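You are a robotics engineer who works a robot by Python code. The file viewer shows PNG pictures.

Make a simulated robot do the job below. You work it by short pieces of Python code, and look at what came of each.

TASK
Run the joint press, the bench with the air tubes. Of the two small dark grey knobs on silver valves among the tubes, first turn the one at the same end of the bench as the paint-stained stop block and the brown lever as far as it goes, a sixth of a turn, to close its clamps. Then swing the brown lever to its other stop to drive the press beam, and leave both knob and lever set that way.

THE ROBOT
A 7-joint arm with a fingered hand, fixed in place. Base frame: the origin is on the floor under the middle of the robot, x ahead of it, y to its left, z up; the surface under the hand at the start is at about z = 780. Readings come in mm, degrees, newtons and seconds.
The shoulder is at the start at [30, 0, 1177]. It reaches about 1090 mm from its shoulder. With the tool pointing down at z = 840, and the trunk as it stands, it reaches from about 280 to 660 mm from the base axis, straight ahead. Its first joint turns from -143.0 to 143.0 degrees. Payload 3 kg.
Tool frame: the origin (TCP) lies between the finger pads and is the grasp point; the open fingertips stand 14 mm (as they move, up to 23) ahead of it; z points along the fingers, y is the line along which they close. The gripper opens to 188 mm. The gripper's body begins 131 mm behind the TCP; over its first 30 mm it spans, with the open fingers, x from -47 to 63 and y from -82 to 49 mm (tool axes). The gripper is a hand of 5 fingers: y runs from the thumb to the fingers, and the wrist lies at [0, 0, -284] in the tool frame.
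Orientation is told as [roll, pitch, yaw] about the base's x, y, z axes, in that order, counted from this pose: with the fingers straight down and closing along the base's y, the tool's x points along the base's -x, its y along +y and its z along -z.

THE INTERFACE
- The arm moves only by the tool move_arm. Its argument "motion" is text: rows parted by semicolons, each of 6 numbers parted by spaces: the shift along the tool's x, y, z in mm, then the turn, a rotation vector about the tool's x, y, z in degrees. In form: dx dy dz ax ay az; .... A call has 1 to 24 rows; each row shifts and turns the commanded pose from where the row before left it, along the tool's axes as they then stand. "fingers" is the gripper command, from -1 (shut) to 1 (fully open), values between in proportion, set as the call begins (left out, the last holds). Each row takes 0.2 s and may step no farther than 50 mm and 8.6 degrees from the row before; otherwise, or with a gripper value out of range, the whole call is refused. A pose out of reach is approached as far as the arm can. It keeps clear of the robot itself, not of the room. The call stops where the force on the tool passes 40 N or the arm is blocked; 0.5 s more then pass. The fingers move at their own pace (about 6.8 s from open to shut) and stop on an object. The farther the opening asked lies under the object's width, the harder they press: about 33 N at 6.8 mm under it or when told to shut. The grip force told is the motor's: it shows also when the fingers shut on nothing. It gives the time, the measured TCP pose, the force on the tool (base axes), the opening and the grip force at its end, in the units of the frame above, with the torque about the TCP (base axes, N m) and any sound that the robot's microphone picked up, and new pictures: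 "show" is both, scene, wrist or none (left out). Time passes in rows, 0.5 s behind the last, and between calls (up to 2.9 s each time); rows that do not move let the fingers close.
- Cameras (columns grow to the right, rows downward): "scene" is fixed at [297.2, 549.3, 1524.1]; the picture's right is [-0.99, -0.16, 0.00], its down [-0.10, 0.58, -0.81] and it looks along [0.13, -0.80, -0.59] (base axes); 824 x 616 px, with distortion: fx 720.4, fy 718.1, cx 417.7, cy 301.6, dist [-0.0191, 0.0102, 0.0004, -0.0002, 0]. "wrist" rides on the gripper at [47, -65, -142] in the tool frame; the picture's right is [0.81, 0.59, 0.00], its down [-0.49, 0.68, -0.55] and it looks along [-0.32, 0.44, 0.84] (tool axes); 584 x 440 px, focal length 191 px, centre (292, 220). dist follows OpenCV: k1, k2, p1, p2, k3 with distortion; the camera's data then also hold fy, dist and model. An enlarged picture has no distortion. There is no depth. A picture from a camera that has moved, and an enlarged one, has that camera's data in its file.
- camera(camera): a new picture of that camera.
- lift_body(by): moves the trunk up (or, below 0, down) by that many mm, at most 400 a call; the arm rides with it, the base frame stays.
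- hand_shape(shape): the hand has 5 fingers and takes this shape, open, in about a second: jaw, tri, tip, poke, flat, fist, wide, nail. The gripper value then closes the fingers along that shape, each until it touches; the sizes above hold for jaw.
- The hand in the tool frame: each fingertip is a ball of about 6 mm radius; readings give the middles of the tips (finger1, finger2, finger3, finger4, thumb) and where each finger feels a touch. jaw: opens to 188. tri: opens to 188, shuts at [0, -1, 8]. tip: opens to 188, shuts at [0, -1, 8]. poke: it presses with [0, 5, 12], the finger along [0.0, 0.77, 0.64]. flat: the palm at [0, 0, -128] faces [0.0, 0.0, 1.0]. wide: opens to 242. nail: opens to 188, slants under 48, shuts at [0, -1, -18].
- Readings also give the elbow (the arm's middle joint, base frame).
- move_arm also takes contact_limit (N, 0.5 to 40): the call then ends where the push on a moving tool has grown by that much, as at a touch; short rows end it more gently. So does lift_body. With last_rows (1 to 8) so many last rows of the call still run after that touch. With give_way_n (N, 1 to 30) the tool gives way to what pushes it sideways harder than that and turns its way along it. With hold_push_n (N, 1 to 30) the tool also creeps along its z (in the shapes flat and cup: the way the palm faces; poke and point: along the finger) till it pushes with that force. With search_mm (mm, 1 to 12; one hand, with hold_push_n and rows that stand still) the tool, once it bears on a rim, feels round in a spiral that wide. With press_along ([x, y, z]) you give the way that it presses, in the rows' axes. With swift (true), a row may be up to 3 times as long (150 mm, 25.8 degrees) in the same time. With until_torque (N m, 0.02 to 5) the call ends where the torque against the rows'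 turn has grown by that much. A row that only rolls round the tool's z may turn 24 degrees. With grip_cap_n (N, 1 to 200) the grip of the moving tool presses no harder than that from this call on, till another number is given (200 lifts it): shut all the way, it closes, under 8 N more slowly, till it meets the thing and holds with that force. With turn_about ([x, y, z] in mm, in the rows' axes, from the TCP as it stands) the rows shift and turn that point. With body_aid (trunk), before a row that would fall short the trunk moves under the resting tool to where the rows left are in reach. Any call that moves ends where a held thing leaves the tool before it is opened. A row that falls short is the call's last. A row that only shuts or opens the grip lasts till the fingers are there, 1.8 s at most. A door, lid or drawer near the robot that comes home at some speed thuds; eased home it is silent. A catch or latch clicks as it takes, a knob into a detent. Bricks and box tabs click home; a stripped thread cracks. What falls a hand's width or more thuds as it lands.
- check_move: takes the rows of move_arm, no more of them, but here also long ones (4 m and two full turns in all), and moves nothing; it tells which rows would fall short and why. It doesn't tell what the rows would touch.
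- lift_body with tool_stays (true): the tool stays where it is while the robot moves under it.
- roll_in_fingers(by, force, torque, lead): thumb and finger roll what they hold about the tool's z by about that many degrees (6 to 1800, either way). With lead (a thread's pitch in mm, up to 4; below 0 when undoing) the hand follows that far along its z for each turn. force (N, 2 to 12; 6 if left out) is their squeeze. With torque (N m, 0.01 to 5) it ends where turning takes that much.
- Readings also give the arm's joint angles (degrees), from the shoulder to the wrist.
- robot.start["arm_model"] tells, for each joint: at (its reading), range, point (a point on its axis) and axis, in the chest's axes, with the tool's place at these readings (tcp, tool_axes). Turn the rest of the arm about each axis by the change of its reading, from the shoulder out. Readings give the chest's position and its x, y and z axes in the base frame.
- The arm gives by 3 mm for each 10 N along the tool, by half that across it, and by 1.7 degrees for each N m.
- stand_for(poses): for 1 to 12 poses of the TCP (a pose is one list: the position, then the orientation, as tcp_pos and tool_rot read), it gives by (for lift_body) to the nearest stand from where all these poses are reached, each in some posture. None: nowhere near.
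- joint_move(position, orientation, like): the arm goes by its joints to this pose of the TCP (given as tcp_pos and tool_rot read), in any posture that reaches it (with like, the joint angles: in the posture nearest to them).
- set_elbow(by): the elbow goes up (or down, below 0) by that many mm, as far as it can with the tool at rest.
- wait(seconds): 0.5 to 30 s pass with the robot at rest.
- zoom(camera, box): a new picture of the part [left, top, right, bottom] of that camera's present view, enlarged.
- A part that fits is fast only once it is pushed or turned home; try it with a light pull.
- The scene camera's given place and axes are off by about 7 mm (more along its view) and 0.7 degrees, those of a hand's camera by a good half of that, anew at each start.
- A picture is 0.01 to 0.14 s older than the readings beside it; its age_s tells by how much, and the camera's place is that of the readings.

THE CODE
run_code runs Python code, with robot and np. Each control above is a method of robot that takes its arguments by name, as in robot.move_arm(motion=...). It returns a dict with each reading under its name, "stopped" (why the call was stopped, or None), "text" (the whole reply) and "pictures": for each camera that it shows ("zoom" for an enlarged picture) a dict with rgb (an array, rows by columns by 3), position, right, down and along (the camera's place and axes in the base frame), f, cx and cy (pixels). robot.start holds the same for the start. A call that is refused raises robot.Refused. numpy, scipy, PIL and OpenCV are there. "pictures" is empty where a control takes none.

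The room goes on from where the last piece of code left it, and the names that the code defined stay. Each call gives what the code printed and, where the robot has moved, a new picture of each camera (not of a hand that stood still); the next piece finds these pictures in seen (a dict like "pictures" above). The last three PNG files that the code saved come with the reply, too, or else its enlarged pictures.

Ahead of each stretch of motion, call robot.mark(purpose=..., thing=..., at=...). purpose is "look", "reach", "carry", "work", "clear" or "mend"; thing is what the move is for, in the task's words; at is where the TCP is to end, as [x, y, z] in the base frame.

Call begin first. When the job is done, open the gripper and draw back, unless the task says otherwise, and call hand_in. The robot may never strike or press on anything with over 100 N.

Request:
begin()

```text
The code runs in /workdir/runs/start0.
time: 0.0
tcp_pos: [441.0, -389.1, 1080.0]
tool_rot: [0.0, -0.1, 0.0]
ft_force: [0.4, 0.2, -0.2]
wrist_torque: [0.03, 0.0, 0.0]
gripper_width: 187.7
grasp_force: 0.2
shape: jaw
fingertips: [[95.1, -31.1, 8.8], [58.7, 80.9, 7.9], [-59.1, 80.6, 7.4], [-95.2, -31.1, 8.0], [0.5, -100.3, 7.7]]
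joint angles: [37.0, 18.6, 4.9, 12.7, -5.7, 24.3, -133.4]
elbow: [307.4, -264.2, 1495.5]
trunk travel left (down, up): [-285.0, 205.0]
chest position: [0.1, 0.0, 1261.7]
chest axes: [[1.0, 0.0, 0.0], [0.0, 1.0, 0.0], [0.0, 0.0, 1.0]]
at 0 s; pictures: scene, wrist
```

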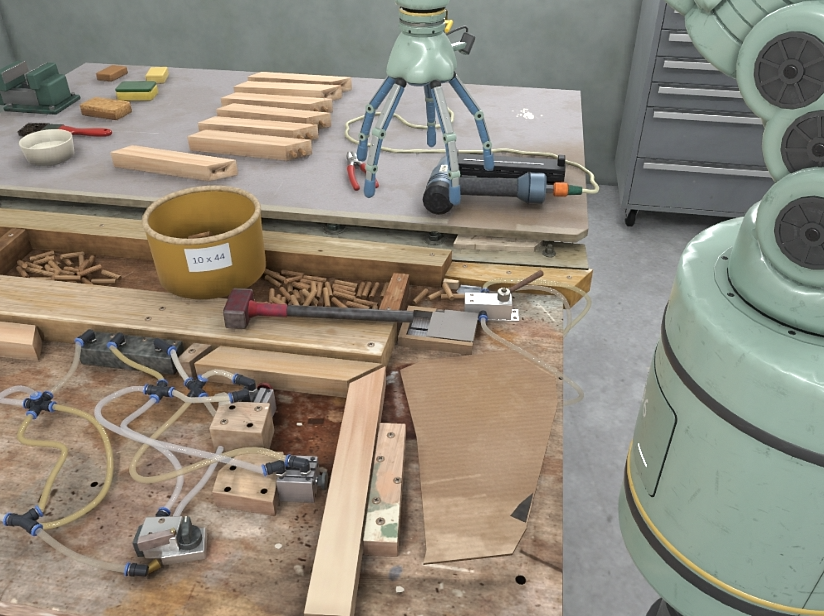

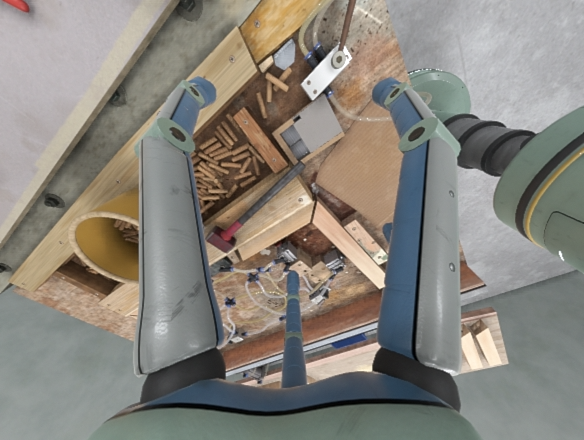

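```python
print(robot.start.keys())
for k,v in robot.start.items():
    if k not in('pictures','text'): print(k,v)
for c,p in robot.start['pictures'].items():
    print(c,{k:v for k,v in p.items() if k!='rgb'})
z1=robot.zoom(camera='scene',box=[110,480,240,590])
z2=robot.zoom(camera='scene',box=[440,250,580,350])
z3=robot.zoom(camera='wrist',box=[270,0,390,110])
print(z1['text'])
```

```text
dict_keys(['stopped', 'text', 'time', 'tcp_pos', 'tool_rot', 'ft_force', 'wrist_torque', 'gripper_width', 'grasp_force', 'shape', 'fingertips', 'joint angles', 'elbow', 'trunk travel left (down, up)', 'chest position', 'chest axes', 'pictures', 'arm_model'])
stopped None
time 0.0
tcp_pos [441.0, -389.1, 1080.0]
tool_rot [0.0, -0.1, 0.0]
ft_force [0.4, 0.2, -0.2]
wrist_torque [0.03, 0.0, 0.0]
gripper_width 187.7
grasp_force 0.2
shape jaw
fingertips [[95.1, -31.1, 8.8], [58.7, 80.9, 7.9], [-59.1, 80.6, 7.4], [-95.2, -31.1, 8.0], [0.5, -100.3, 7.7]]
joint angles [37.0, 18.6, 4.9, 12.7, -5.7, 24.3, -133.4]
elbow [307.4, -264.2, 1495.5]
trunk travel left (down, up) [-285.0, 205.0]
chest position [0.1, 0.0, 1261.7]
chest axes [[1.0, 0.0, 0.0], [0.0, 1.0, 0.0], [0.0, 0.0, 1.0]]
arm_model {'at': [36.97, 18.63, 4.89, 12.71, -5.71, 24.33, -133.38], 'range': [[-141.0, 141.0], [-24.0, 37.0], [-36.0, 36.0], [-17.0, 37.0], [-164.0, 164.0], [-39.0, 39.0], [-172.0, 172.0]], 'point': [[30.0, 0.0, -85.0], [74.8, -33.7, 105.7], [151.7, -98.1, 173.5], [308.2, -263.1, 232.8], [350.3, -303.0, 215.1], [440.7, -388.4, 103.3], [440.7, -388.4, 43.3]], 'axis': [[0.0, 0.0, -1.0], [1.8043, 2.3968, 0.0], [0.8963, -0.6747, -1.6557], [2.8201, 2.811, 0.3811], [0.6946, -0.6572, -0.2927], [2.062, 2.1791, 0.0006], [0.0002, 0.0001, -1.0]], 'slides': [False, False, False, False, False, False, False], 'tcp': [440.7, -388.4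, -180.5], 'tool_axes': [[-1.0, 0.0006, -0.0002], [0.0006, 1.0, 0.0001], [0.0002, 0.0001, -1.0]]}
scene {'position': array([ 297.2,  549.3, 1524.1]), 'right': array([-0.9865, -0.1639,  0.    ]), 'down': array([-0.0965,  0.581 , -0.8082]), 'along': array([ 0.1325, -0.7972, -0.589 ]), 'f': 720.4, 'cx': 417.7, 'cy': 301.6, 'fy': 718.1, 'dist': array([-0.0191,  0.0102,  0.0004, -0.0002,  0.    ]), 'model': 'radial', 'age_s': 0.09}
wrist {'position': array([ 394.1, -454.2, 1222.6]), 'right': array([-8.089e-01,  5.880e-01,  2.000e-04]), 'down': array([0.4933, 0.6785, 0.5443]), 'along': array([ 0.3199,  0.4404, -0.8388]), 'f': 191.3, 'cx': 292.0, 'cy': 220.0, 'age_s': 0.085}
5.50 times; it has an f, cx and cy of its own
at 0 s; pictures: 002_zoom.png, 003_zoom.png, 004_zoom.png
```

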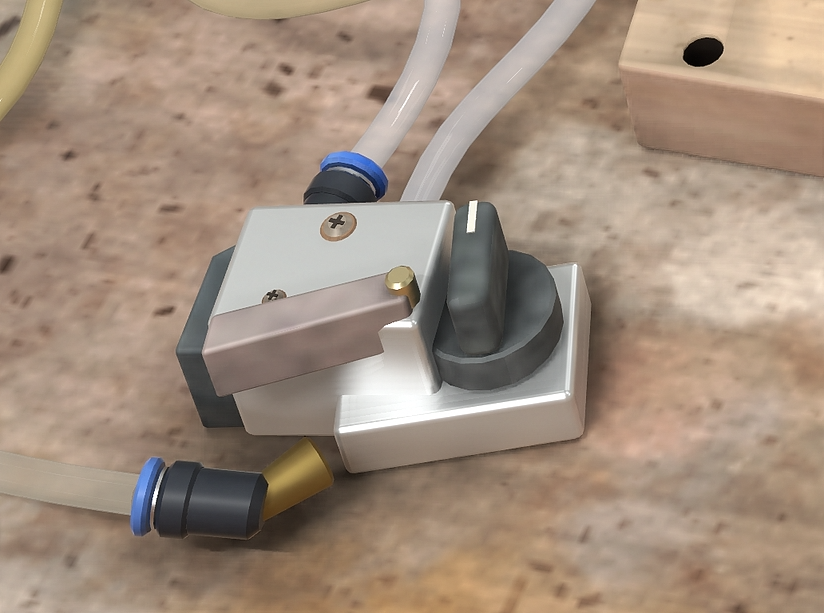

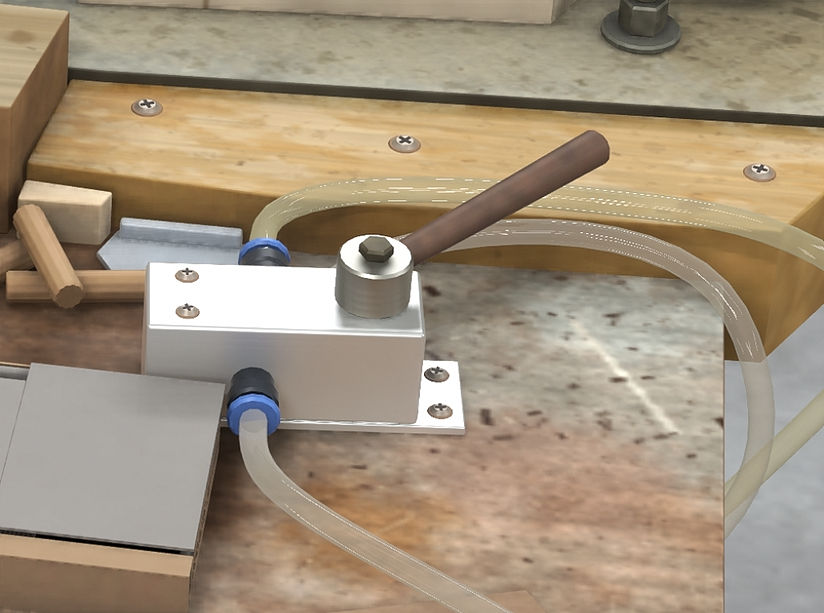

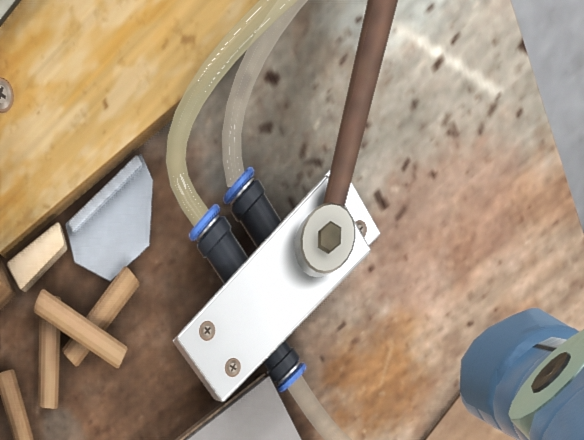

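```python
import cv2
from PIL import Image
from scipy.spatial.transform import Rotation as Rot
np.set_printoptions(precision=2,suppress=True)
def ray(p,u,v):
    f=p['f']; fy=p.get('fy',f)
    if 'dist' in p and p['dist'] is not None:
        K=np.array([[f,0,p['cx']],[0,fy,p['cy']],[0,0,1]])
        x,y=cv2.undistortPoints(np.array([[[u,v]]],float),K,np.array(p['dist'],float))[0,0]
    else:
        x,y=(u-p['cx'])/f,(v-p['cy'])/fy
    d=np.array(p['along'])+x*np.array(p['right'])+y*np.array(p['down'])
    return np.array(p['position'],float),d/np.linalg.norm(d)
def atz(p,u,v,z):
    o,d=ray(p,u,v); return o+d*(z-o[2])/d[2]
def tri(*obs):
    A=np.zeros((3,3));b=np.zeros(3);rs=[ray(*o) for o in obs]
    for o,d in rs:
        M=np.eye(3)-np.outer(d,d);A+=M;b+=M@o
    X=np.linalg.solve(A,b)
    return X,[round(float(np.linalg.norm(np.cross(X-o,d))),1) for o,d in rs]
def proj(p,X):
    d=np.array(X,float)-p['position']; z=d@p['along']
    return np.array([p['cx']+p['f']*(d@p['right'])/z,p['cy']+p.get('fy',p['f'])*(d@p['down'])/z])
Z1,Z2,Z3=[z['pictures']['zoom'] for z in (z1,z2,z3)]
print({k:v for k,v in Z1.items() if k!='rgb'})
print('hub nut',tri((Z2,376,246),(Z3,330,236)))
print('screw',tri((Z2,187,274),(Z3,207,330)),tri((Z2,187,311),(Z3,233,367)))
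Z4=robot.zoom(camera='wrist',box=[270,240,370,315])['pictures']['zoom']
Z5=robot.zoom(camera='wrist',box=[190,230,350,350])['pictures']['zoom']
Z6=robot.zoom(camera='scene',box=[0,300,420,616])['pictures']['zoom']
```

```text
{'position': array([ 297.2,  549.3, 1524.1]), 'right': array([-0.99, -0.16,  0.  ]), 'down': array([-0.1 ,  0.58, -0.81]), 'along': array([ 0.13, -0.8 , -0.59]), 'f': 3964.5, 'cx': 1752.3, 'cy': -986.6, 'age_s': 0.09}
hub nut (array([ 310.69, -448.58,  831.05]), [6.0, 6.0])
screw (array([ 364.44, -452.07,  811.51]), [5.6, 5.6]) (array([ 362.49, -434.02,  811.43]), [5.7, 5.7])
at 0 s; pictures: 005_zoom.png, 006_zoom.png, 007_zoom.png
```

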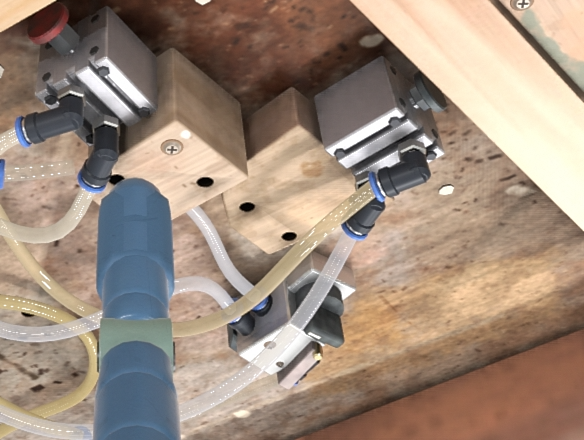

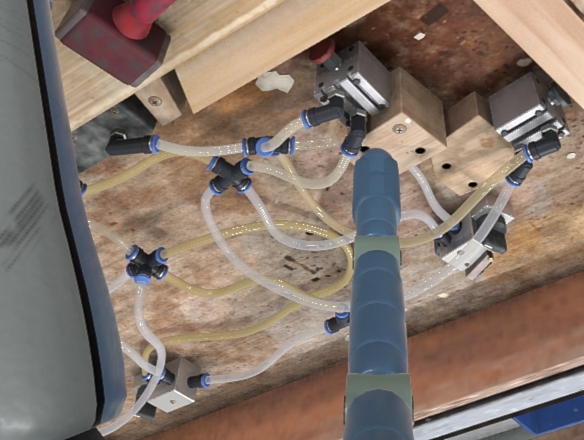

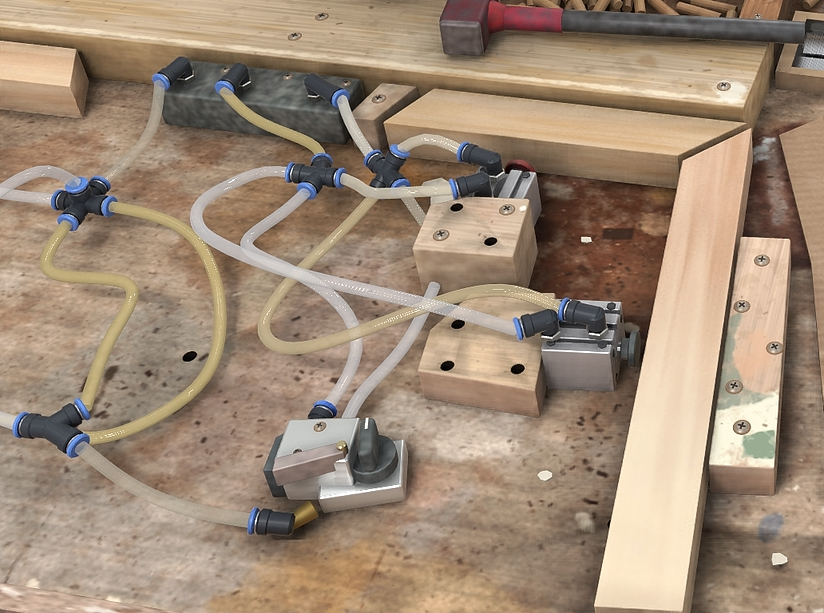

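```python
print('screw',tri((Z1,337,224),(Z4,270,345)))
print('brass pin',tri((Z1,400,277),(Z4,317,356)))
print('white mark',tri((Z1,473,205),(Z4,313,337)))
Z7=robot.zoom(camera='scene',box=[340,100,510,227])['pictures']['zoom']
R0=np.diag([-1.,1,-1])
def Rof(rpy): return Rot.from_euler('xyz',rpy,degrees=True).as_matrix()@R0
s=robot.start
for t in s['fingertips']:
    X=np.array(s['tcp_pos'])+Rof(s['tool_rot'])@np.array(t)
    print(X,proj(Z7,X),proj(s['pictures']['wrist'],X))
Z8=robot.zoom(camera='wrist',box=[300,275,345,310])['pictures']['zoom']
```

```text
screw (array([678.27,  75.16, 815.48]), [4.3, 4.3])
brass pin (array([655.73,  90.27, 823.09]), [3.9, 3.9])
white mark (array([647.6 ,  71.62, 824.34]), [3.9, 3.9])
[ 345.92 -420.2  1071.03] [742.67 305.71] [380.99  94.38]
[ 382.31 -308.2  1072.  ] [579.94 465.29] [389.62 231.54]
[ 500.11 -308.5  1072.7 ] [165.65 430.44] [291.9  279.46]
[ 536.21 -420.2  1072.17] [128.33 258.77] [194.62 231.58]
[ 440.51 -489.4  1072.3 ] [466.12 189.47] [203.12  93.71]
at 0 s; pictures: 008_zoom.png, 009_zoom.png
```

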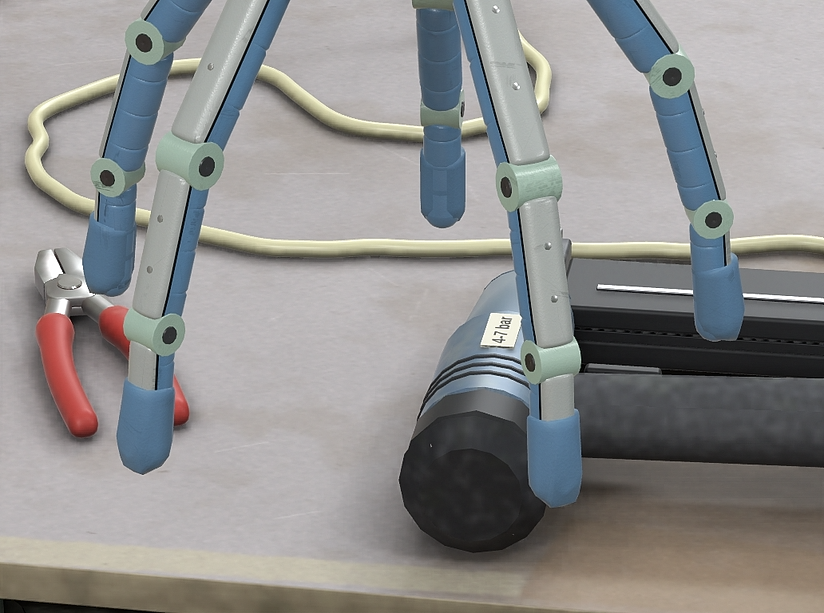

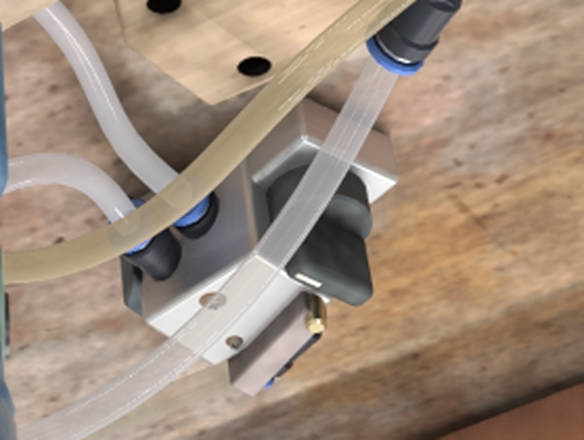

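```python
obs=[(719,321),(556,485),(143,452),(107,277),(443,209)]
A=[];B=[]
for t,o in zip(s['fingertips'],obs):
    X=np.array(s['tcp_pos'])+Rof(s['tool_rot'])@np.array(t)
    oo,d=ray(Z7,*o); A.append(d); B.append((X-oo)/np.linalg.norm(X-oo))
a=np.mean(A,0);b=np.mean(B,0);a/=np.linalg.norm(a);b/=np.linalg.norm(b)
RC=Rot.from_rotvec(np.cross(a,b)).as_matrix()
def fix(p):
    q=dict(p)
    for k in('right','down','along'): q[k]=RC@p[k]
    return q
F1,F2=fix(Z1),fix(Z2)
print('hub nut',tri((F2,376,246),(Z3,330,236)))
print('screw',tri((F2,187,274),(Z3,207,330)),tri((F2,187,311),(Z3,233,367)))
print('screw',tri((F1,337,224),(Z8,212,301)))
print('screw2',tri((F1,274,296),(Z8,234,343)))
print('brass pin',tri((F1,400,277),(Z8,316,325)))
print('white mark',tri((F1,472,217),(Z8,309,280)))
print('plate corner',tri((F1,580,264),(Z8,305,137)),tri((F1,570,396),(Z8,396,181)))
print('block corner',tri((F1,452,203),(Z8,252,255)),tri((F1,248,209),(Z8,146,320)))
Z9=robot.zoom(camera='wrist',box=[300,0,400,75])['pictures']['zoom']
Z10=robot.zoom(camera='wrist',box=[205,310,265,355])['pictures']['zoom']
for yaw in (-150,-90,-60,-30,0,30,60,90,150):
    print(yaw,robot.stand_for(poses=[[645,85,830,0,0,yaw]])['text'])
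```

```text
hub nut (array([ 307.69, -449.41,  837.48]), [1.5, 1.5])
screw (array([ 361.  , -452.65,  819.14]), [1.5, 1.5]) (array([ 359.12, -434.9 ,  818.79]), [1.7, 1.7])
screw (array([674.57,  69.54, 819.21]), [3.0, 3.0])
screw2 (array([679.45,  88.87, 819.53]), [3.0, 3.0])
brass pin (array([651.86,  85.  , 826.91]), [2.8, 2.8])
white mark (array([643.72,  67.86, 826.14]), [2.8, 2.8])
plate corner (array([631.36,  53.8 , 794.62]), [2.6, 2.6]) (array([620.65,  85.32, 794.21]), [2.5, 2.5])
block corner (array([654.44,  59.33, 818.21]), [1.9, 1.9]) (array([695.4 ,  68.22, 817.78]), [3.4, 3.4])
-150 by: 0.0
-90 by: 0.0
-60 by: 0.0
-30 by: 0.0
0 by: 0.0
30 by: 0.0
60 by: 0.0
90 by: 0.0
150 by: 0.0
at 0 s; pictures: scene, wrist, 010_zoom.png, 011_zoom.png
```

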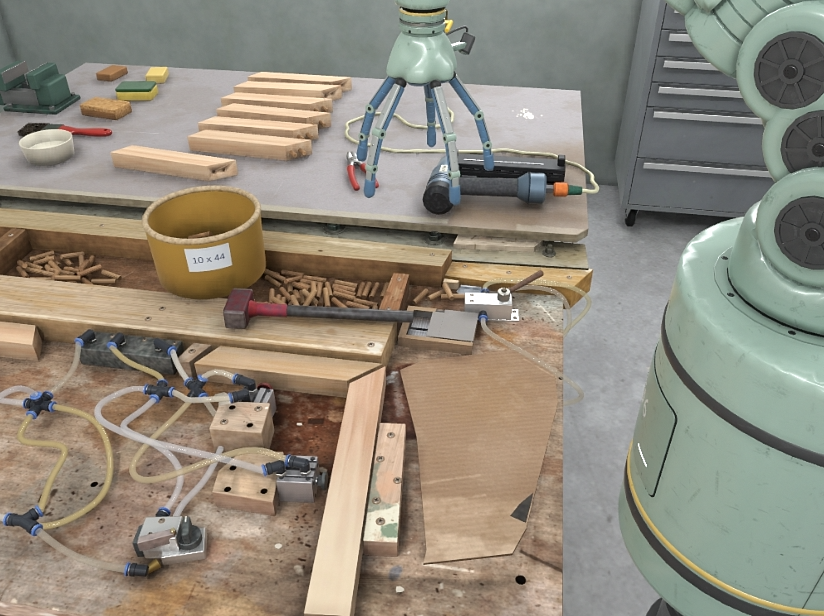

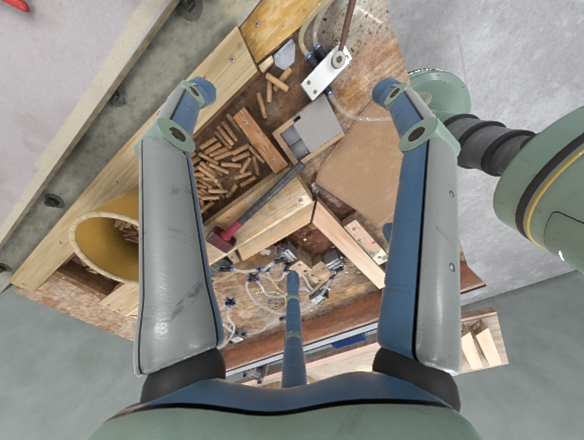

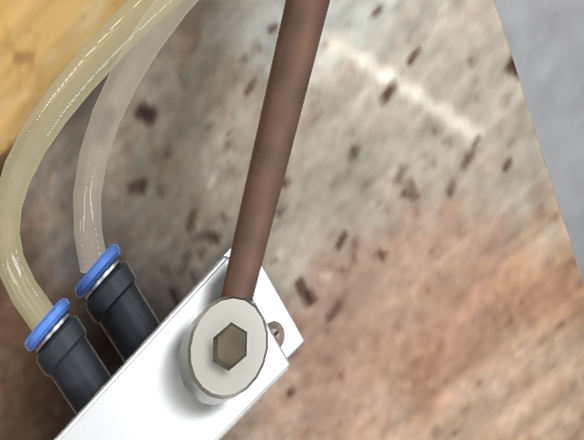

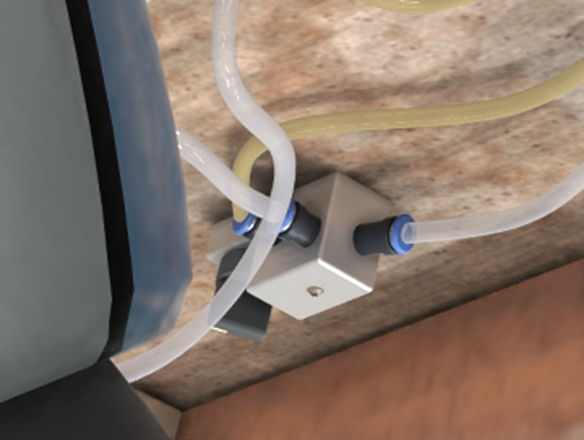

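```python
for n,u,v,z in [('bar far',474,203,826),('bar near',468,297,826),('bar far L',455,208,825),('bar far R',495,208,825),('disc near',490,368,802),('disc right',559,300,802),('pin',400,277,827),('blk1',452,203,818),('blk2',417,320,818),('blk3',248,209,818),('arm',212,320,826),('arm2',205,352,826),('arm3',410,300,826),('plate',580,264,794.5),('plate',570,396,794.5),('plate',338,427,794.5),('foot',350,472,780),('foot',582,437,780)]:
    print(n,atz(F1,u,v,z))
Image.fromarray(Z1['rgb'][170:450,350:620]).resize((1080,1120),Image.BICUBIC).save('k.png')
def rows_to(p0,R0_,p1,R1,n=None,step=45,ang=8):
    p0=np.array(p0,float);p1=np.array(p1,float)
    rv=Rot.from_matrix(R0_.T@R1).as_rotvec()
    if n is None: n=int(max(1,np.ceil(np.linalg.norm(p1-p0)/step),np.ceil(np.degrees(np.linalg.norm(rv))/ang)))
    return [(p0+(p1-p0)*(i/n),R0_@Rot.from_rotvec(rv*i/n).as_matrix()) for i in range(1,n+1)]
def motion(p0,R,way):
    p=np.array(p0,float);out=[]
    for q,Q in way:
        d=R.T@(np.array(q)-p); r=Rot.from_matrix(R.T@Q).as_rotvec(degrees=True)
        out.append(' '.join('%.3f'%x for x in [*d,*r])); p=np.array(q,float);R=Q
    return '; '.join(out)
P=np.array(s['tcp_pos']);R=Rof(s['tool_rot'])
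for yaw in (-90,0,90,179):
    way=[([641,78,900],Rof([0,0,yaw])),([641,78,826],Rof([0,0,yaw])),([641,78,826],Rof([0,0,yaw+60])),([641,78,826],Rof([0,0,yaw-60]))]
    print(yaw,robot.check_move(motion=motion(P,R,way))['text'])
```

```text
bar far [648.02  63.23 826.  ]
bar near [639.45  85.71 826.  ]
bar far L [651.97  64.4  825.  ]
bar far R [643.59  63.04 825.  ]
disc near [639.25  85.75 802.  ]
disc right [631.64  67.37 802.  ]
pin [654.97  84.   827.  ]
blk1 [656.7   58.42 818.  ]
blk2 [651.51  87.46 818.  ]
blk3 [699.19  66.89 818.  ]
arm [689.21  99.46 826.  ]
arm2 [687.02 106.9  826.  ]
arm3 [651.    88.33 826.  ]
plate [634.29  52.82 794.5 ]
plate [623.25  84.74 794.5 ]
plate [668.39  99.68 794.5 ]
foot [668.41 100.62 780.  ]
foot [623.18  84.7  780.  ]
-90 every row is in reach
fingertips at the last pose, as now bent (base frame): [[707.0, 153.0, 819.0], [732.0, 38.0, 819.0], [630.0, -21.0, 819.0], [543.0, 58.0, 819.0], [591.0, 165.0, 819.0]]
0 every row is in reach
fingertips at the last pose, as now bent (base frame): [[566.0, 145.0, 819.0], [681.0, 170.0, 819.0], [740.0, 68.0, 819.0], [661.0, -19.0, 819.0], [554.0, 29.0, 819.0]]
90 would fall short: row 3, 4 (row 3: joint 2, 7 at its end (1 is at the shoulder); short by 1.0 mm and 51.0 degrees; another posture of the arm reaches the last pose; with body_aid the robot looks for a place from which the rows are in reach)
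fingertips at the last pose, as now bent (base frame): [[574.0, 4.0, 819.0], [549.0, 119.0, 819.0], [651.0, 178.0, 819.0], [738.0, 99.0, 819.0], [691.0, -8.0, 819.0]]
179 would fall short: row 1, 2, 3, 4 (row 1: joint 3, 7 at its end (1 is at the shoulder); short by 333.0 mm and 111.0 degrees; another posture of the arm reaches the last pose; with body_aid the robot looks for a place from which the rows are in reach)
fingertips at the last pose, as now bent (base frame): [[714.0, 11.0, 819.0], [598.0, -12.0, 819.0], [541.0, 91.0, 819.0], [622.0, 177.0, 819.0], [728.0, 127.0, 819.0]]
at 0 s; pictures: scene, wrist, k.png
```

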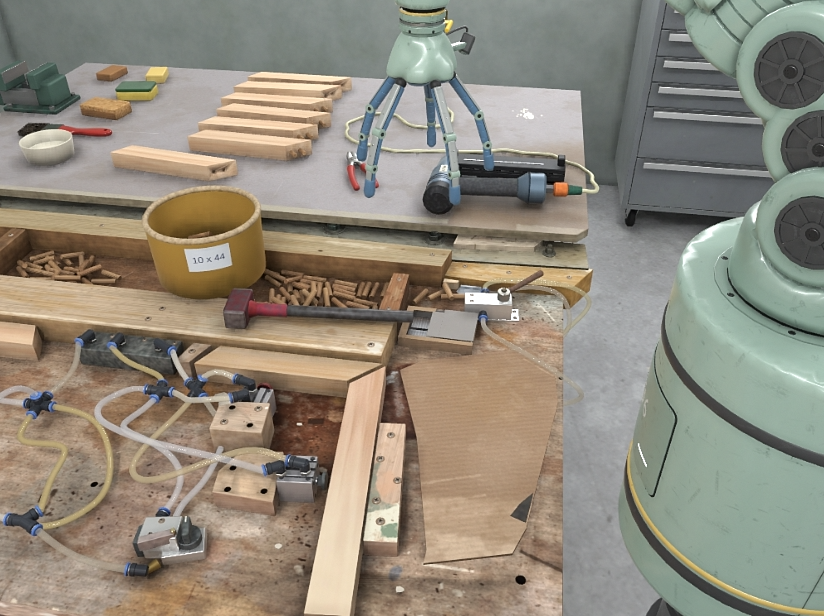

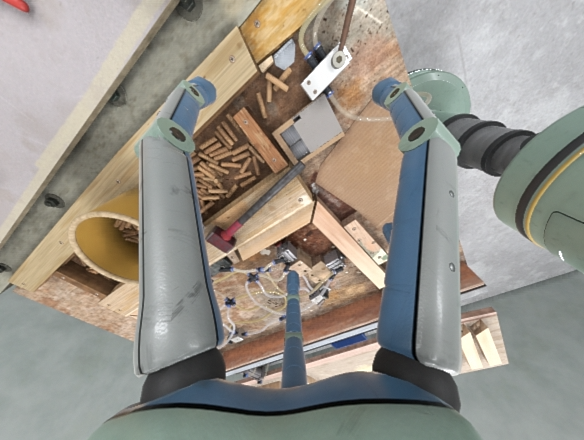

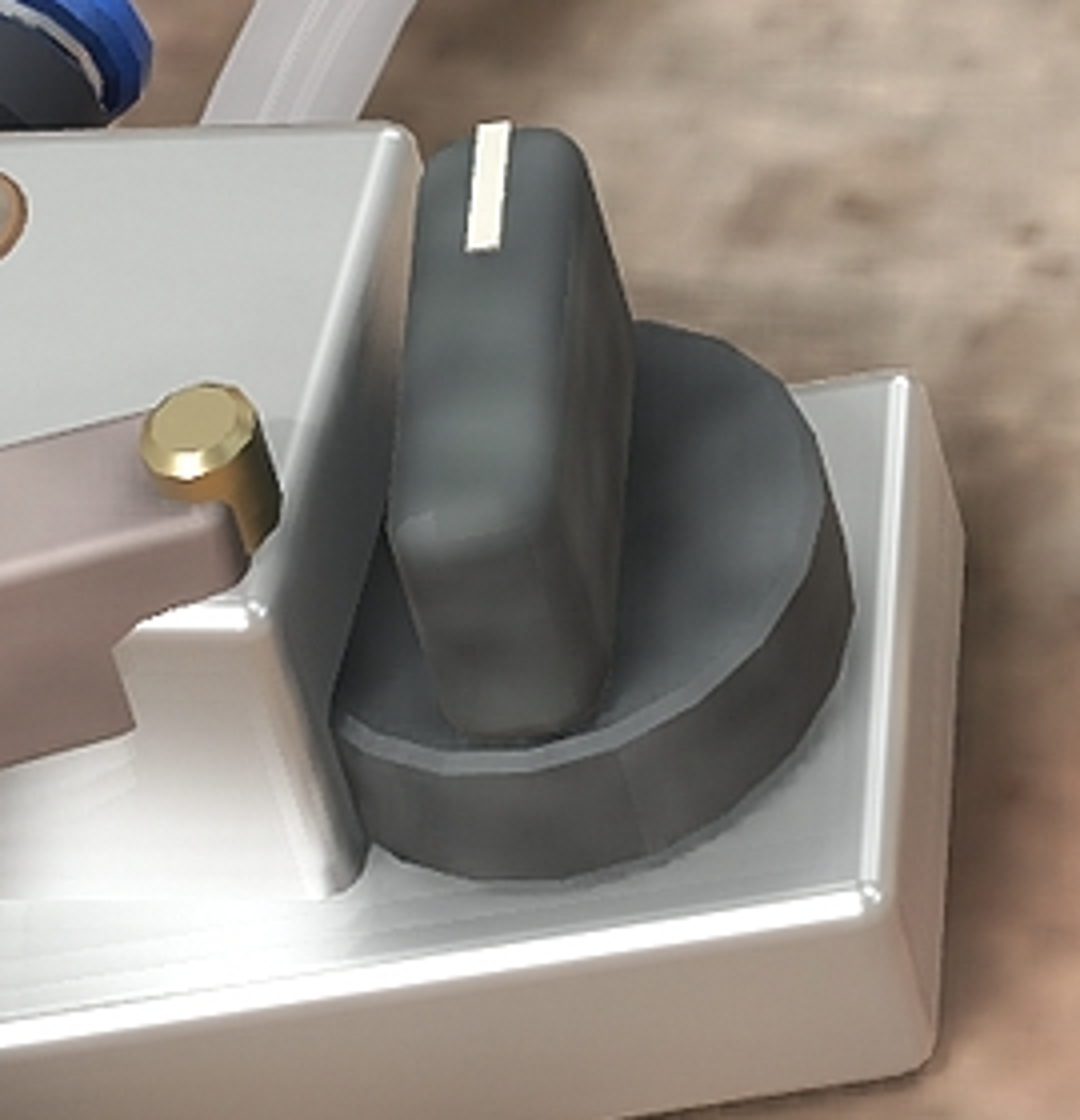

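```python
def fv(w): return -1+2*w/188
def show(r):
    print(r['text'])
tgt=np.array([638,73,880.])
robot.mark(purpose='reach',thing='small dark grey knob',at=[643,75,830])
r=robot.hand_shape(shape='tip'); show(r)
P=np.array(r['tcp_pos']);R=Rof(r['tool_rot'])
n=24;way=[]
for i in range(1,n+1):
    t=i/n; u=t*t*(3-2*t)
    c=np.array([tgt[0],tgt[1],1020.])
    q=(1-u)**2*P+2*u*(1-u)*c+u*u*tgt
    way.append((q,Rof([0,0,21*u])))
print(max(np.linalg.norm(way[i+1][0]-way[i][0]) for i in range(n-1)))
m=motion(P,R,way)
ck=robot.check_move(motion=m);print(ck['text'])
if 'every row' in ck['text']:
    r=robot.move_arm(motion=m,fingers=fv(38));show(r)
    CP,CR=way[-1]
```

```text
time: 0.9
tcp_pos: [441.0, -389.1, 1080.0]
tool_rot: [0.0, -0.1, 0.0]
ft_force: [0.3, 0.8, -0.3]
wrist_torque: [0.01, 0.0, 0.0]
gripper_width: 187.7
grasp_force: 0.2
shape: tip
fingertips: [[137.3, -45.1, -17.8], [58.7, 80.9, 7.9], [-59.1, 80.6, 7.4], [-137.5, -44.5, -17.5], [0.5, -100.3, 7.7]]
joint angles: [37.0, 18.6, 4.9, 12.7, -5.7, 24.3, -133.4]
elbow: [307.4, -264.2, 1495.5]
trunk travel left (down, up): [-285.0, 205.0]
chest position: [0.1, 0.0, 1261.7]
chest axes: [[1.0, 0.0, 0.0], [0.0, 1.0, 0.0], [0.0, 0.0, 1.0]]
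42.24349300457663
every row is in reach
fingertips at the last pose, as now bent (base frame): [[526.0, -18.0, 899.0], [553.0, 128.0, 873.0], [664.0, 170.0, 873.0], [782.0, 81.0, 899.0], [673.0, -20.0, 873.0]]
time: 6.2
tcp_pos: [637.2, 73.3, 879.8]
tool_rot: [-0.1, 0.1, 21.1]
ft_force: [-1.6, 0.3, 0.3]
wrist_torque: [0.03, -0.01, -0.02]
gripper_width: 38.3
grasp_force: 0.1
shape: tip
fingertips: [[140.2, -45.1, -19.0], [14.6, 19.9, 6.7], [-14.9, 20.2, 6.1], [-139.2, -44.9, -18.1], [0.0, -25.2, 7.5]]
joint angles: [8.1, 30.5, -10.3, 4.9, -0.6, 23.1, -98.2]
elbow: [466.8, 32.9, 1304.8]
joints allow a turn about the tool's z of: [280.0, -70.0]
trunk travel left (down, up): [-285.0, 205.0]
chest position: [0.1, 0.0, 1261.7]
chest axes: [[1.0, 0.0, 0.0], [0.0, 1.0, 0.0], [0.0, 0.0, 1.0]]
at 6 s; pictures: scene, wrist
```

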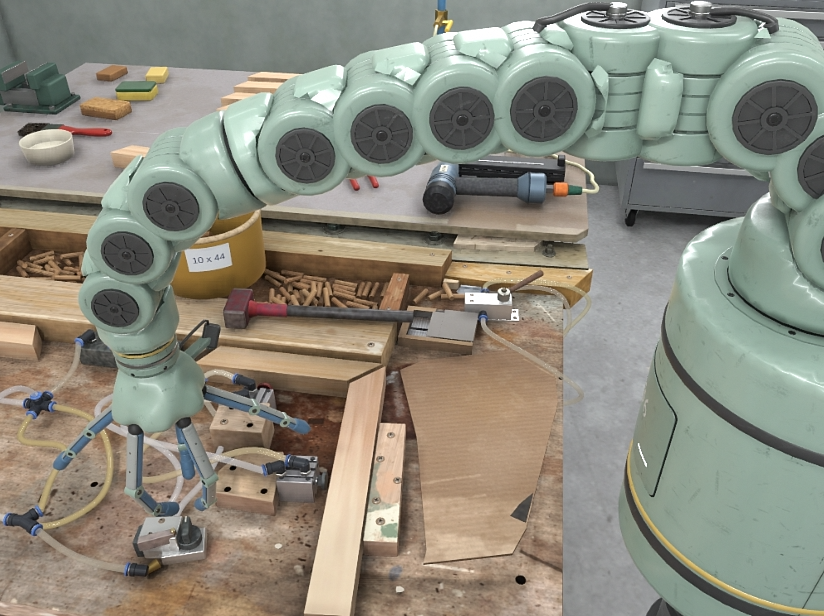

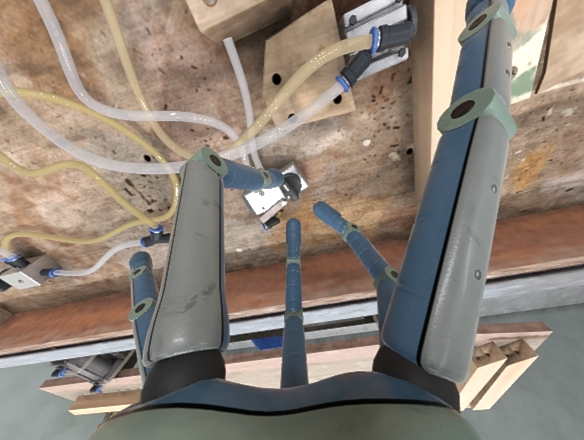

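```python
H=r
W1=robot.zoom(camera='wrist',box=[235,155,332,228])['pictures']['zoom']
S1=robot.zoom(camera='scene',box=[110,470,247,572])['pictures']['zoom']
def tips(r): return [np.array(r['tcp_pos'])+Rof(r['tool_rot'])@np.array(t) for t in r['fingertips']]
for X in tips(r): print(X,proj(fix(S1),X),proj(W1,X))
print({k:v for k,v in W1.items() if k!='rgb'})
Image.fromarray(W1['rgb']).resize((1168,880),Image.BICUBIC).save('w.png')
Image.fromarray(S1['rgb']).save('s.png')
```

```text
[522.66 -19.2  899.12] [1159.77 -210.35] [1534.88 -974.14]
[616.41  86.59 873.09] [519.55 243.39] [490.7  351.54]
[643.82  97.5  873.64] [353.55 269.92] [333.64 449.19]
[783.25  81.56 897.74] [-336.23   20.42] [-592.88  657.1 ]
[646.26  49.77 872.34] [450.78  70.82] [225.6  175.36]
{'position': array([ 615.5,   -5.3, 1021.5]), 'right': array([-0.97,  0.26,  0.  ]), 'down': array([0.22, 0.81, 0.54]), 'along': array([ 0.14,  0.53, -0.84]), 'f': 1151.5, 'cx': 343.2, 'cy': 391.6, 'age_s': 0.075}
at 6 s; pictures: w.png, s.png
```

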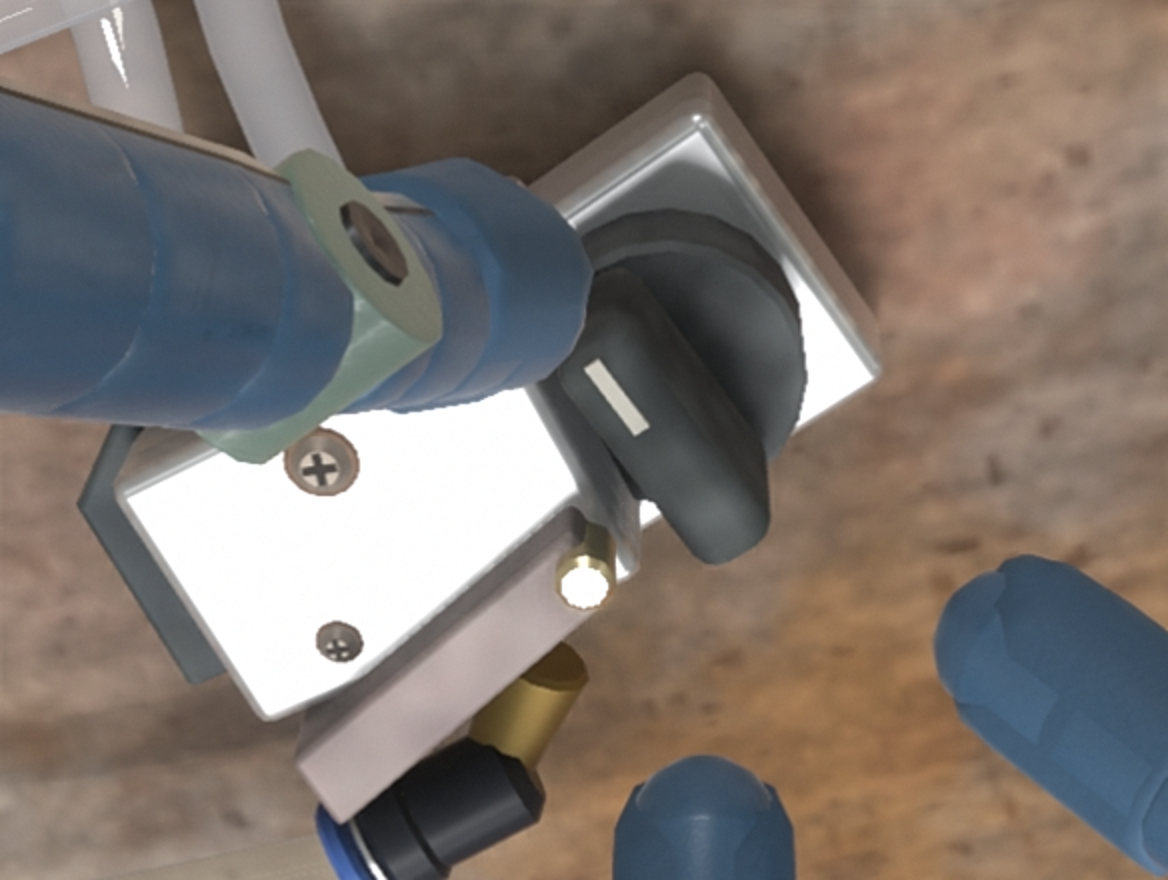

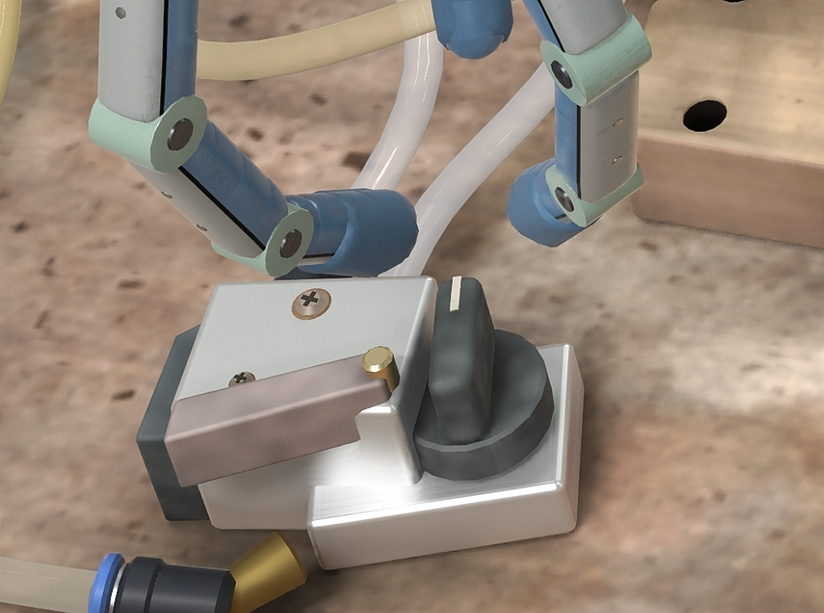

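```python
W2=robot.zoom(camera='wrist',box=[255,165,352,238])['pictures']['zoom']
W3=robot.zoom(camera='wrist',box=[250,50,380,148])['pictures']['zoom']
S2=robot.zoom(camera='scene',box=[155,435,292,537])['pictures']['zoom']
def grid(p,name,k=2,pts=()):
    im=cv2.resize(np.ascontiguousarray(p['rgb']),None,fx=k,fy=k,interpolation=cv2.INTER_CUBIC)
    for q in pts:
        u,v=q[:2]; rr=q[2] if len(q)>2 else 2
        cv2.circle(im,(int(round(u*k)),int(round(v*k))),int(round(rr*k)),(255,0,0),1,cv2.LINE_AA)
    Image.fromarray(im).save(name)
grid(W2,'a.png');grid(W3,'b.png');grid(S2,'c.png',k=1.5)
```

```text
at 6 s; pictures: a.png, b.png, c.png
```

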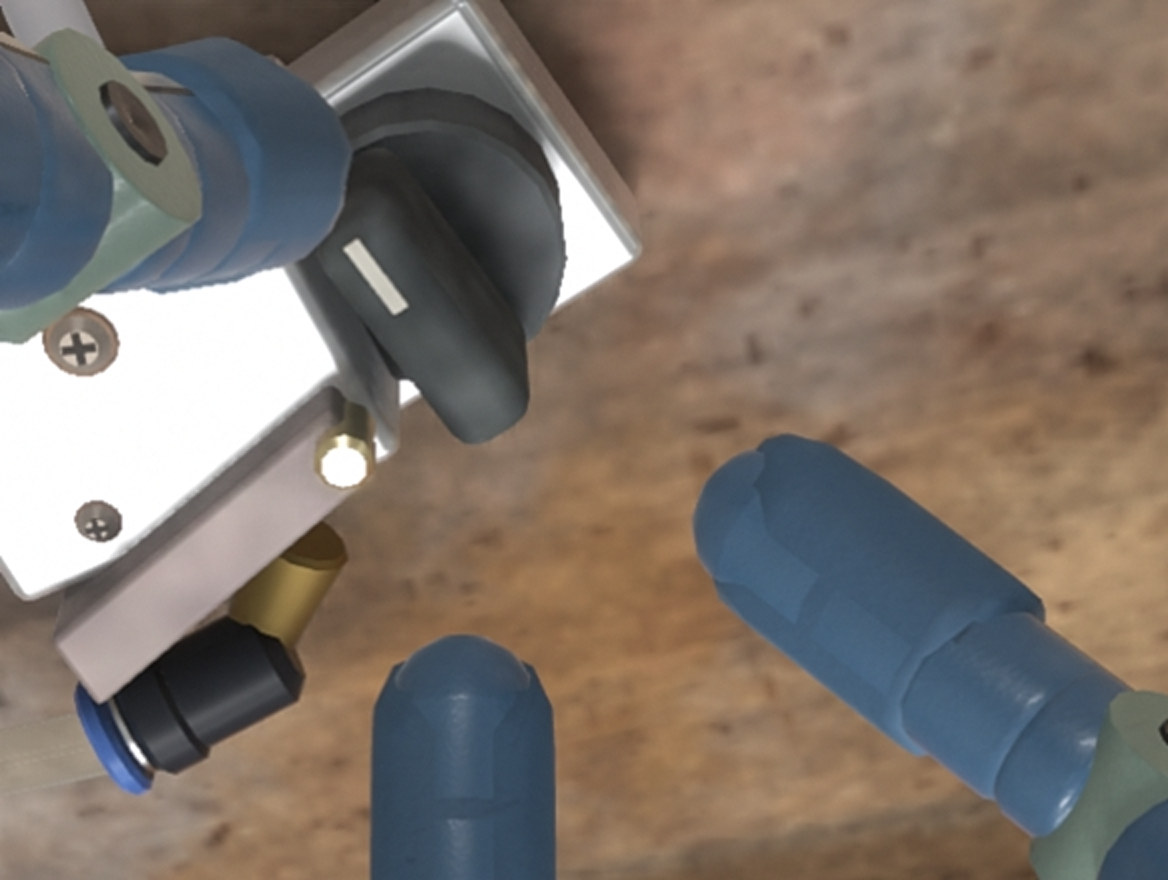

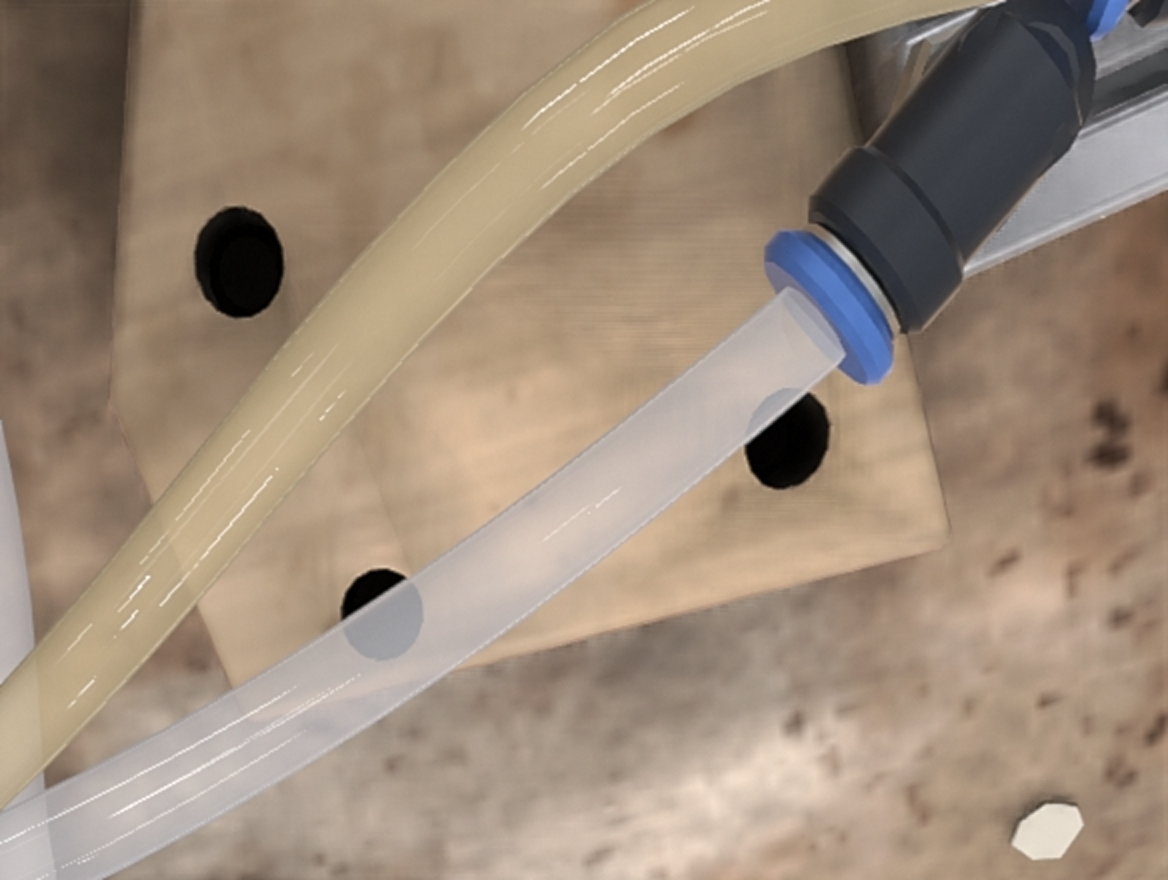

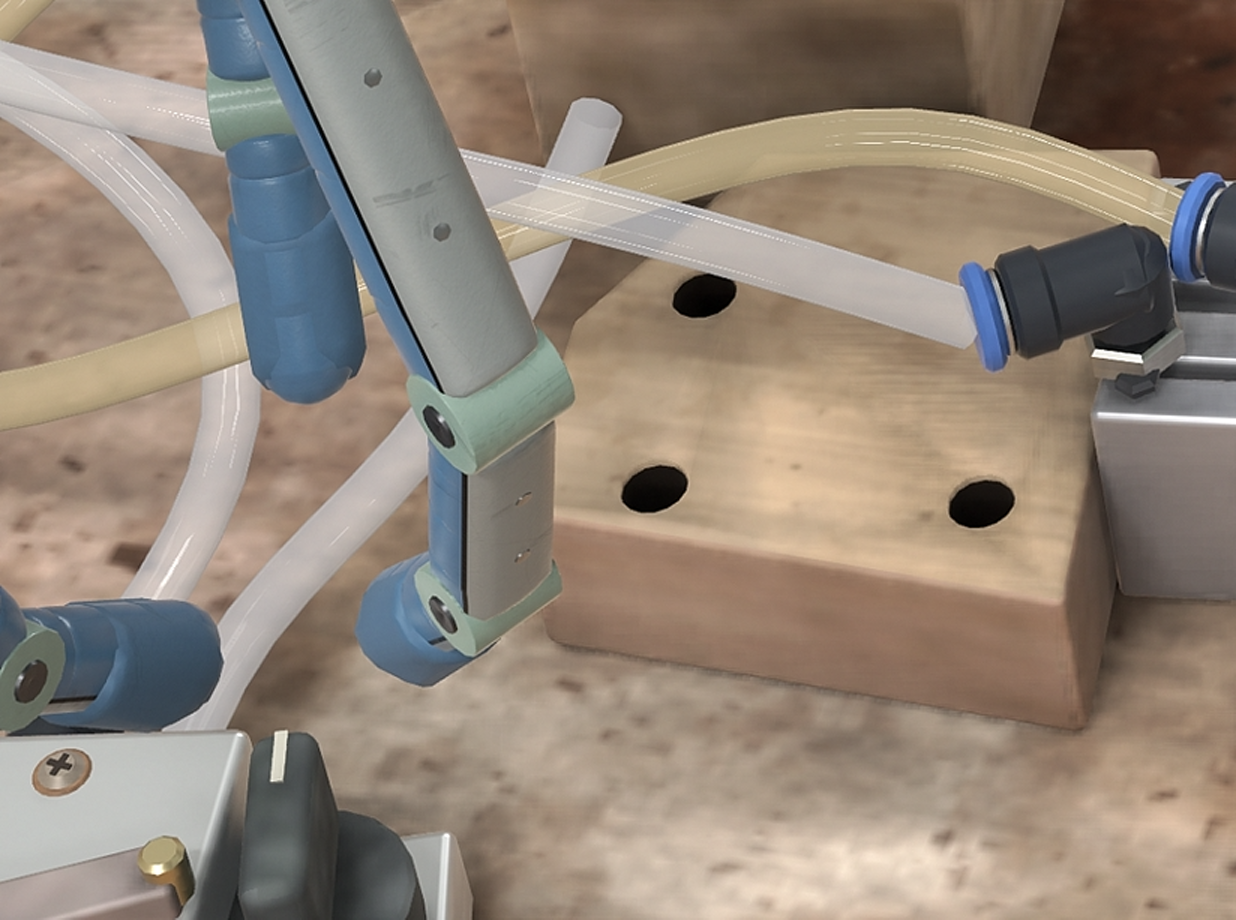

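```python
from scipy.optimize import least_squares
Rs=Rof(s['tool_rot']);RH=Rof(H['tool_rot'])
for p in (Z1,Z2,Z6,Z7,S1,S2): p['T']=None
for p in (Z3,Z4,Z5,Z8,Z9,Z10): p['T']=Rs
for p in (W1,W2,W3): p['T']=RH
def cor(p,x=None):
    x=XC if x is None else x
    q=dict(p)
    if p.get('T') is None:
        dp=x[0:3];M=Rot.from_rotvec(x[3:6],degrees=True).as_matrix()
    else:
        dp=p['T']@x[6:9];M=Rot.from_rotvec(p['T']@x[9:12],degrees=True).as_matrix()
    q['position']=p['position']+dp
    for k in('right','down','along'): q[k]=M@p[k]
    return q
feat={
'screw1':[(Z1,337,222),(Z8,212,301),(W1,160,234)],
'screw2':[(Z1,273,295),(Z8,234,343),(W1,169,323.5)],
'pin':[(Z1,400,276),(Z8,316,326),(W1,292.5,292.5)],
'mark':[(Z1,472.3,216.5),(Z8,309,280),(W1,308,198.5)],
'mark0':[(Z1,473.5,200.5),(W1,296,182)],
'mark1':[(Z1,470.7,232.3),(W1,320.5,215.5)],
'hA':[(S2,704/1.5,295/1.5),(W3,119.5,131),(Z4,247,207)],
'hB':[(S2,654/1.5,488/1.5),(W3,191,307),(Z8,254,66)],
'hC':[(S2,981/1.5,503/1.5),(W3,393.5,219)],
'fleck':[(W3,523.5,415.5),(Z6,545,475),(Z4,446,189)],
'nut':[(Z2,376,245),(Z3,330,236)],
'ls1':[(Z2,187,274),(Z3,207,330)],
'ls2':[(Z2,187,311),(Z3,233,367)]}
th=tips(H);ts=tips(s)
known=[(W2,463/2,705/2,th[2],4),(W2,385,261,th[1],4),(W2,132,87,th[4],10),(S2,204,240,th[4],3),(S2,178/1.5,440,th[2],4),(S2,403/1.5,620/1.5,th[1],7)]
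known+=[(Z7,o[0],o[1],X,3) for o,X in zip(obs,ts)]
def solve():
    names=list(feat)
    def res(x):
        out=list(x[0:3]/6)+list(x[3:6]/0.5)+list(x[6:9]/3.5)+list(x[9:12]/0.3)
        for i,nm in enumerate(names):
            X=x[12+3*i:15+3*i]
            for p,u,v in feat[nm]: out+=list((proj(cor(p,x),X)-[u,v])/2)
        for p,u,v,X,sg in known: out+=list((proj(cor(p,x),X)-[u,v])/sg)
        return np.array(out)
    x0=np.concatenate([np.zeros(12)]+[tri(*feat[nm])[0] for nm in names])
    so=least_squares(res,x0)
    print(so.x[:12],so.cost);print(so.fun)
    return so.x[:12],{nm:so.x[12+3*i:15+3*i] for i,nm in enumerate(names)}
XC,PT=solve()
for k,v in PT.items(): print(k,v)
```

```text
[-6.23 11.65 10.48 -0.08  0.07 -0.1  -3.78 -1.64 -6.08 -0.42  0.   -0.26] 18.041485343812226
[-1.04  1.94  1.75 -0.17  0.14 -0.19 -1.08 -0.47 -1.74 -1.41  0.   -0.86
  0.3   0.5   0.27  0.81 -0.43 -0.56  0.35  0.26  0.08  0.36 -0.36 -0.11
 -0.25 -0.17  0.12 -0.3   0.11  0.07 -0.13 -0.25 -0.27 -0.43  0.28  0.33
  0.08  0.01 -0.06  0.04 -0.15 -0.02  0.11 -0.08 -0.11 -0.1   0.05  0.04
  0.13 -0.27  0.02 -0.18 -0.08  0.22  0.1  -0.23  0.15 -0.06 -0.11  0.1
 -0.04 -0.02  0.25  0.09 -0.1   0.18  0.07 -0.01 -0.07  0.05 -0.3   0.01
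  0.32 -0.23 -0.13  0.01  0.15 -0.11 -0.11  0.76  0.09 -0.41 -0.21 -0.19
  0.54  1.37 -2.   -0.46  0.64 -0.09 -1.16  1.06 -0.7  -0.96  1.25 -1.52
  1.34  0.1   0.42 -0.1 ]
screw1 [677.42  80.26 822.08]
screw2 [682.43  99.85 822.28]
pin [654.51  95.77 829.76]
mark [646.43  78.22 828.5 ]
mark0 [647.78  74.37 828.45]
mark1 [645.13  82.06 828.29]
hA [628.47 -19.86 810.43]
hB [622.46  14.67 810.55]
hC [576.29   9.5  810.24]
fleck [542.25  65.3  782.27]
nut [ 307.76 -448.68  834.02]
ls1 [ 362.07 -451.53  815.4 ]
ls2 [ 360.11 -433.38  815.22]
at 6 s; pictures: none, as the robot has not moved
```

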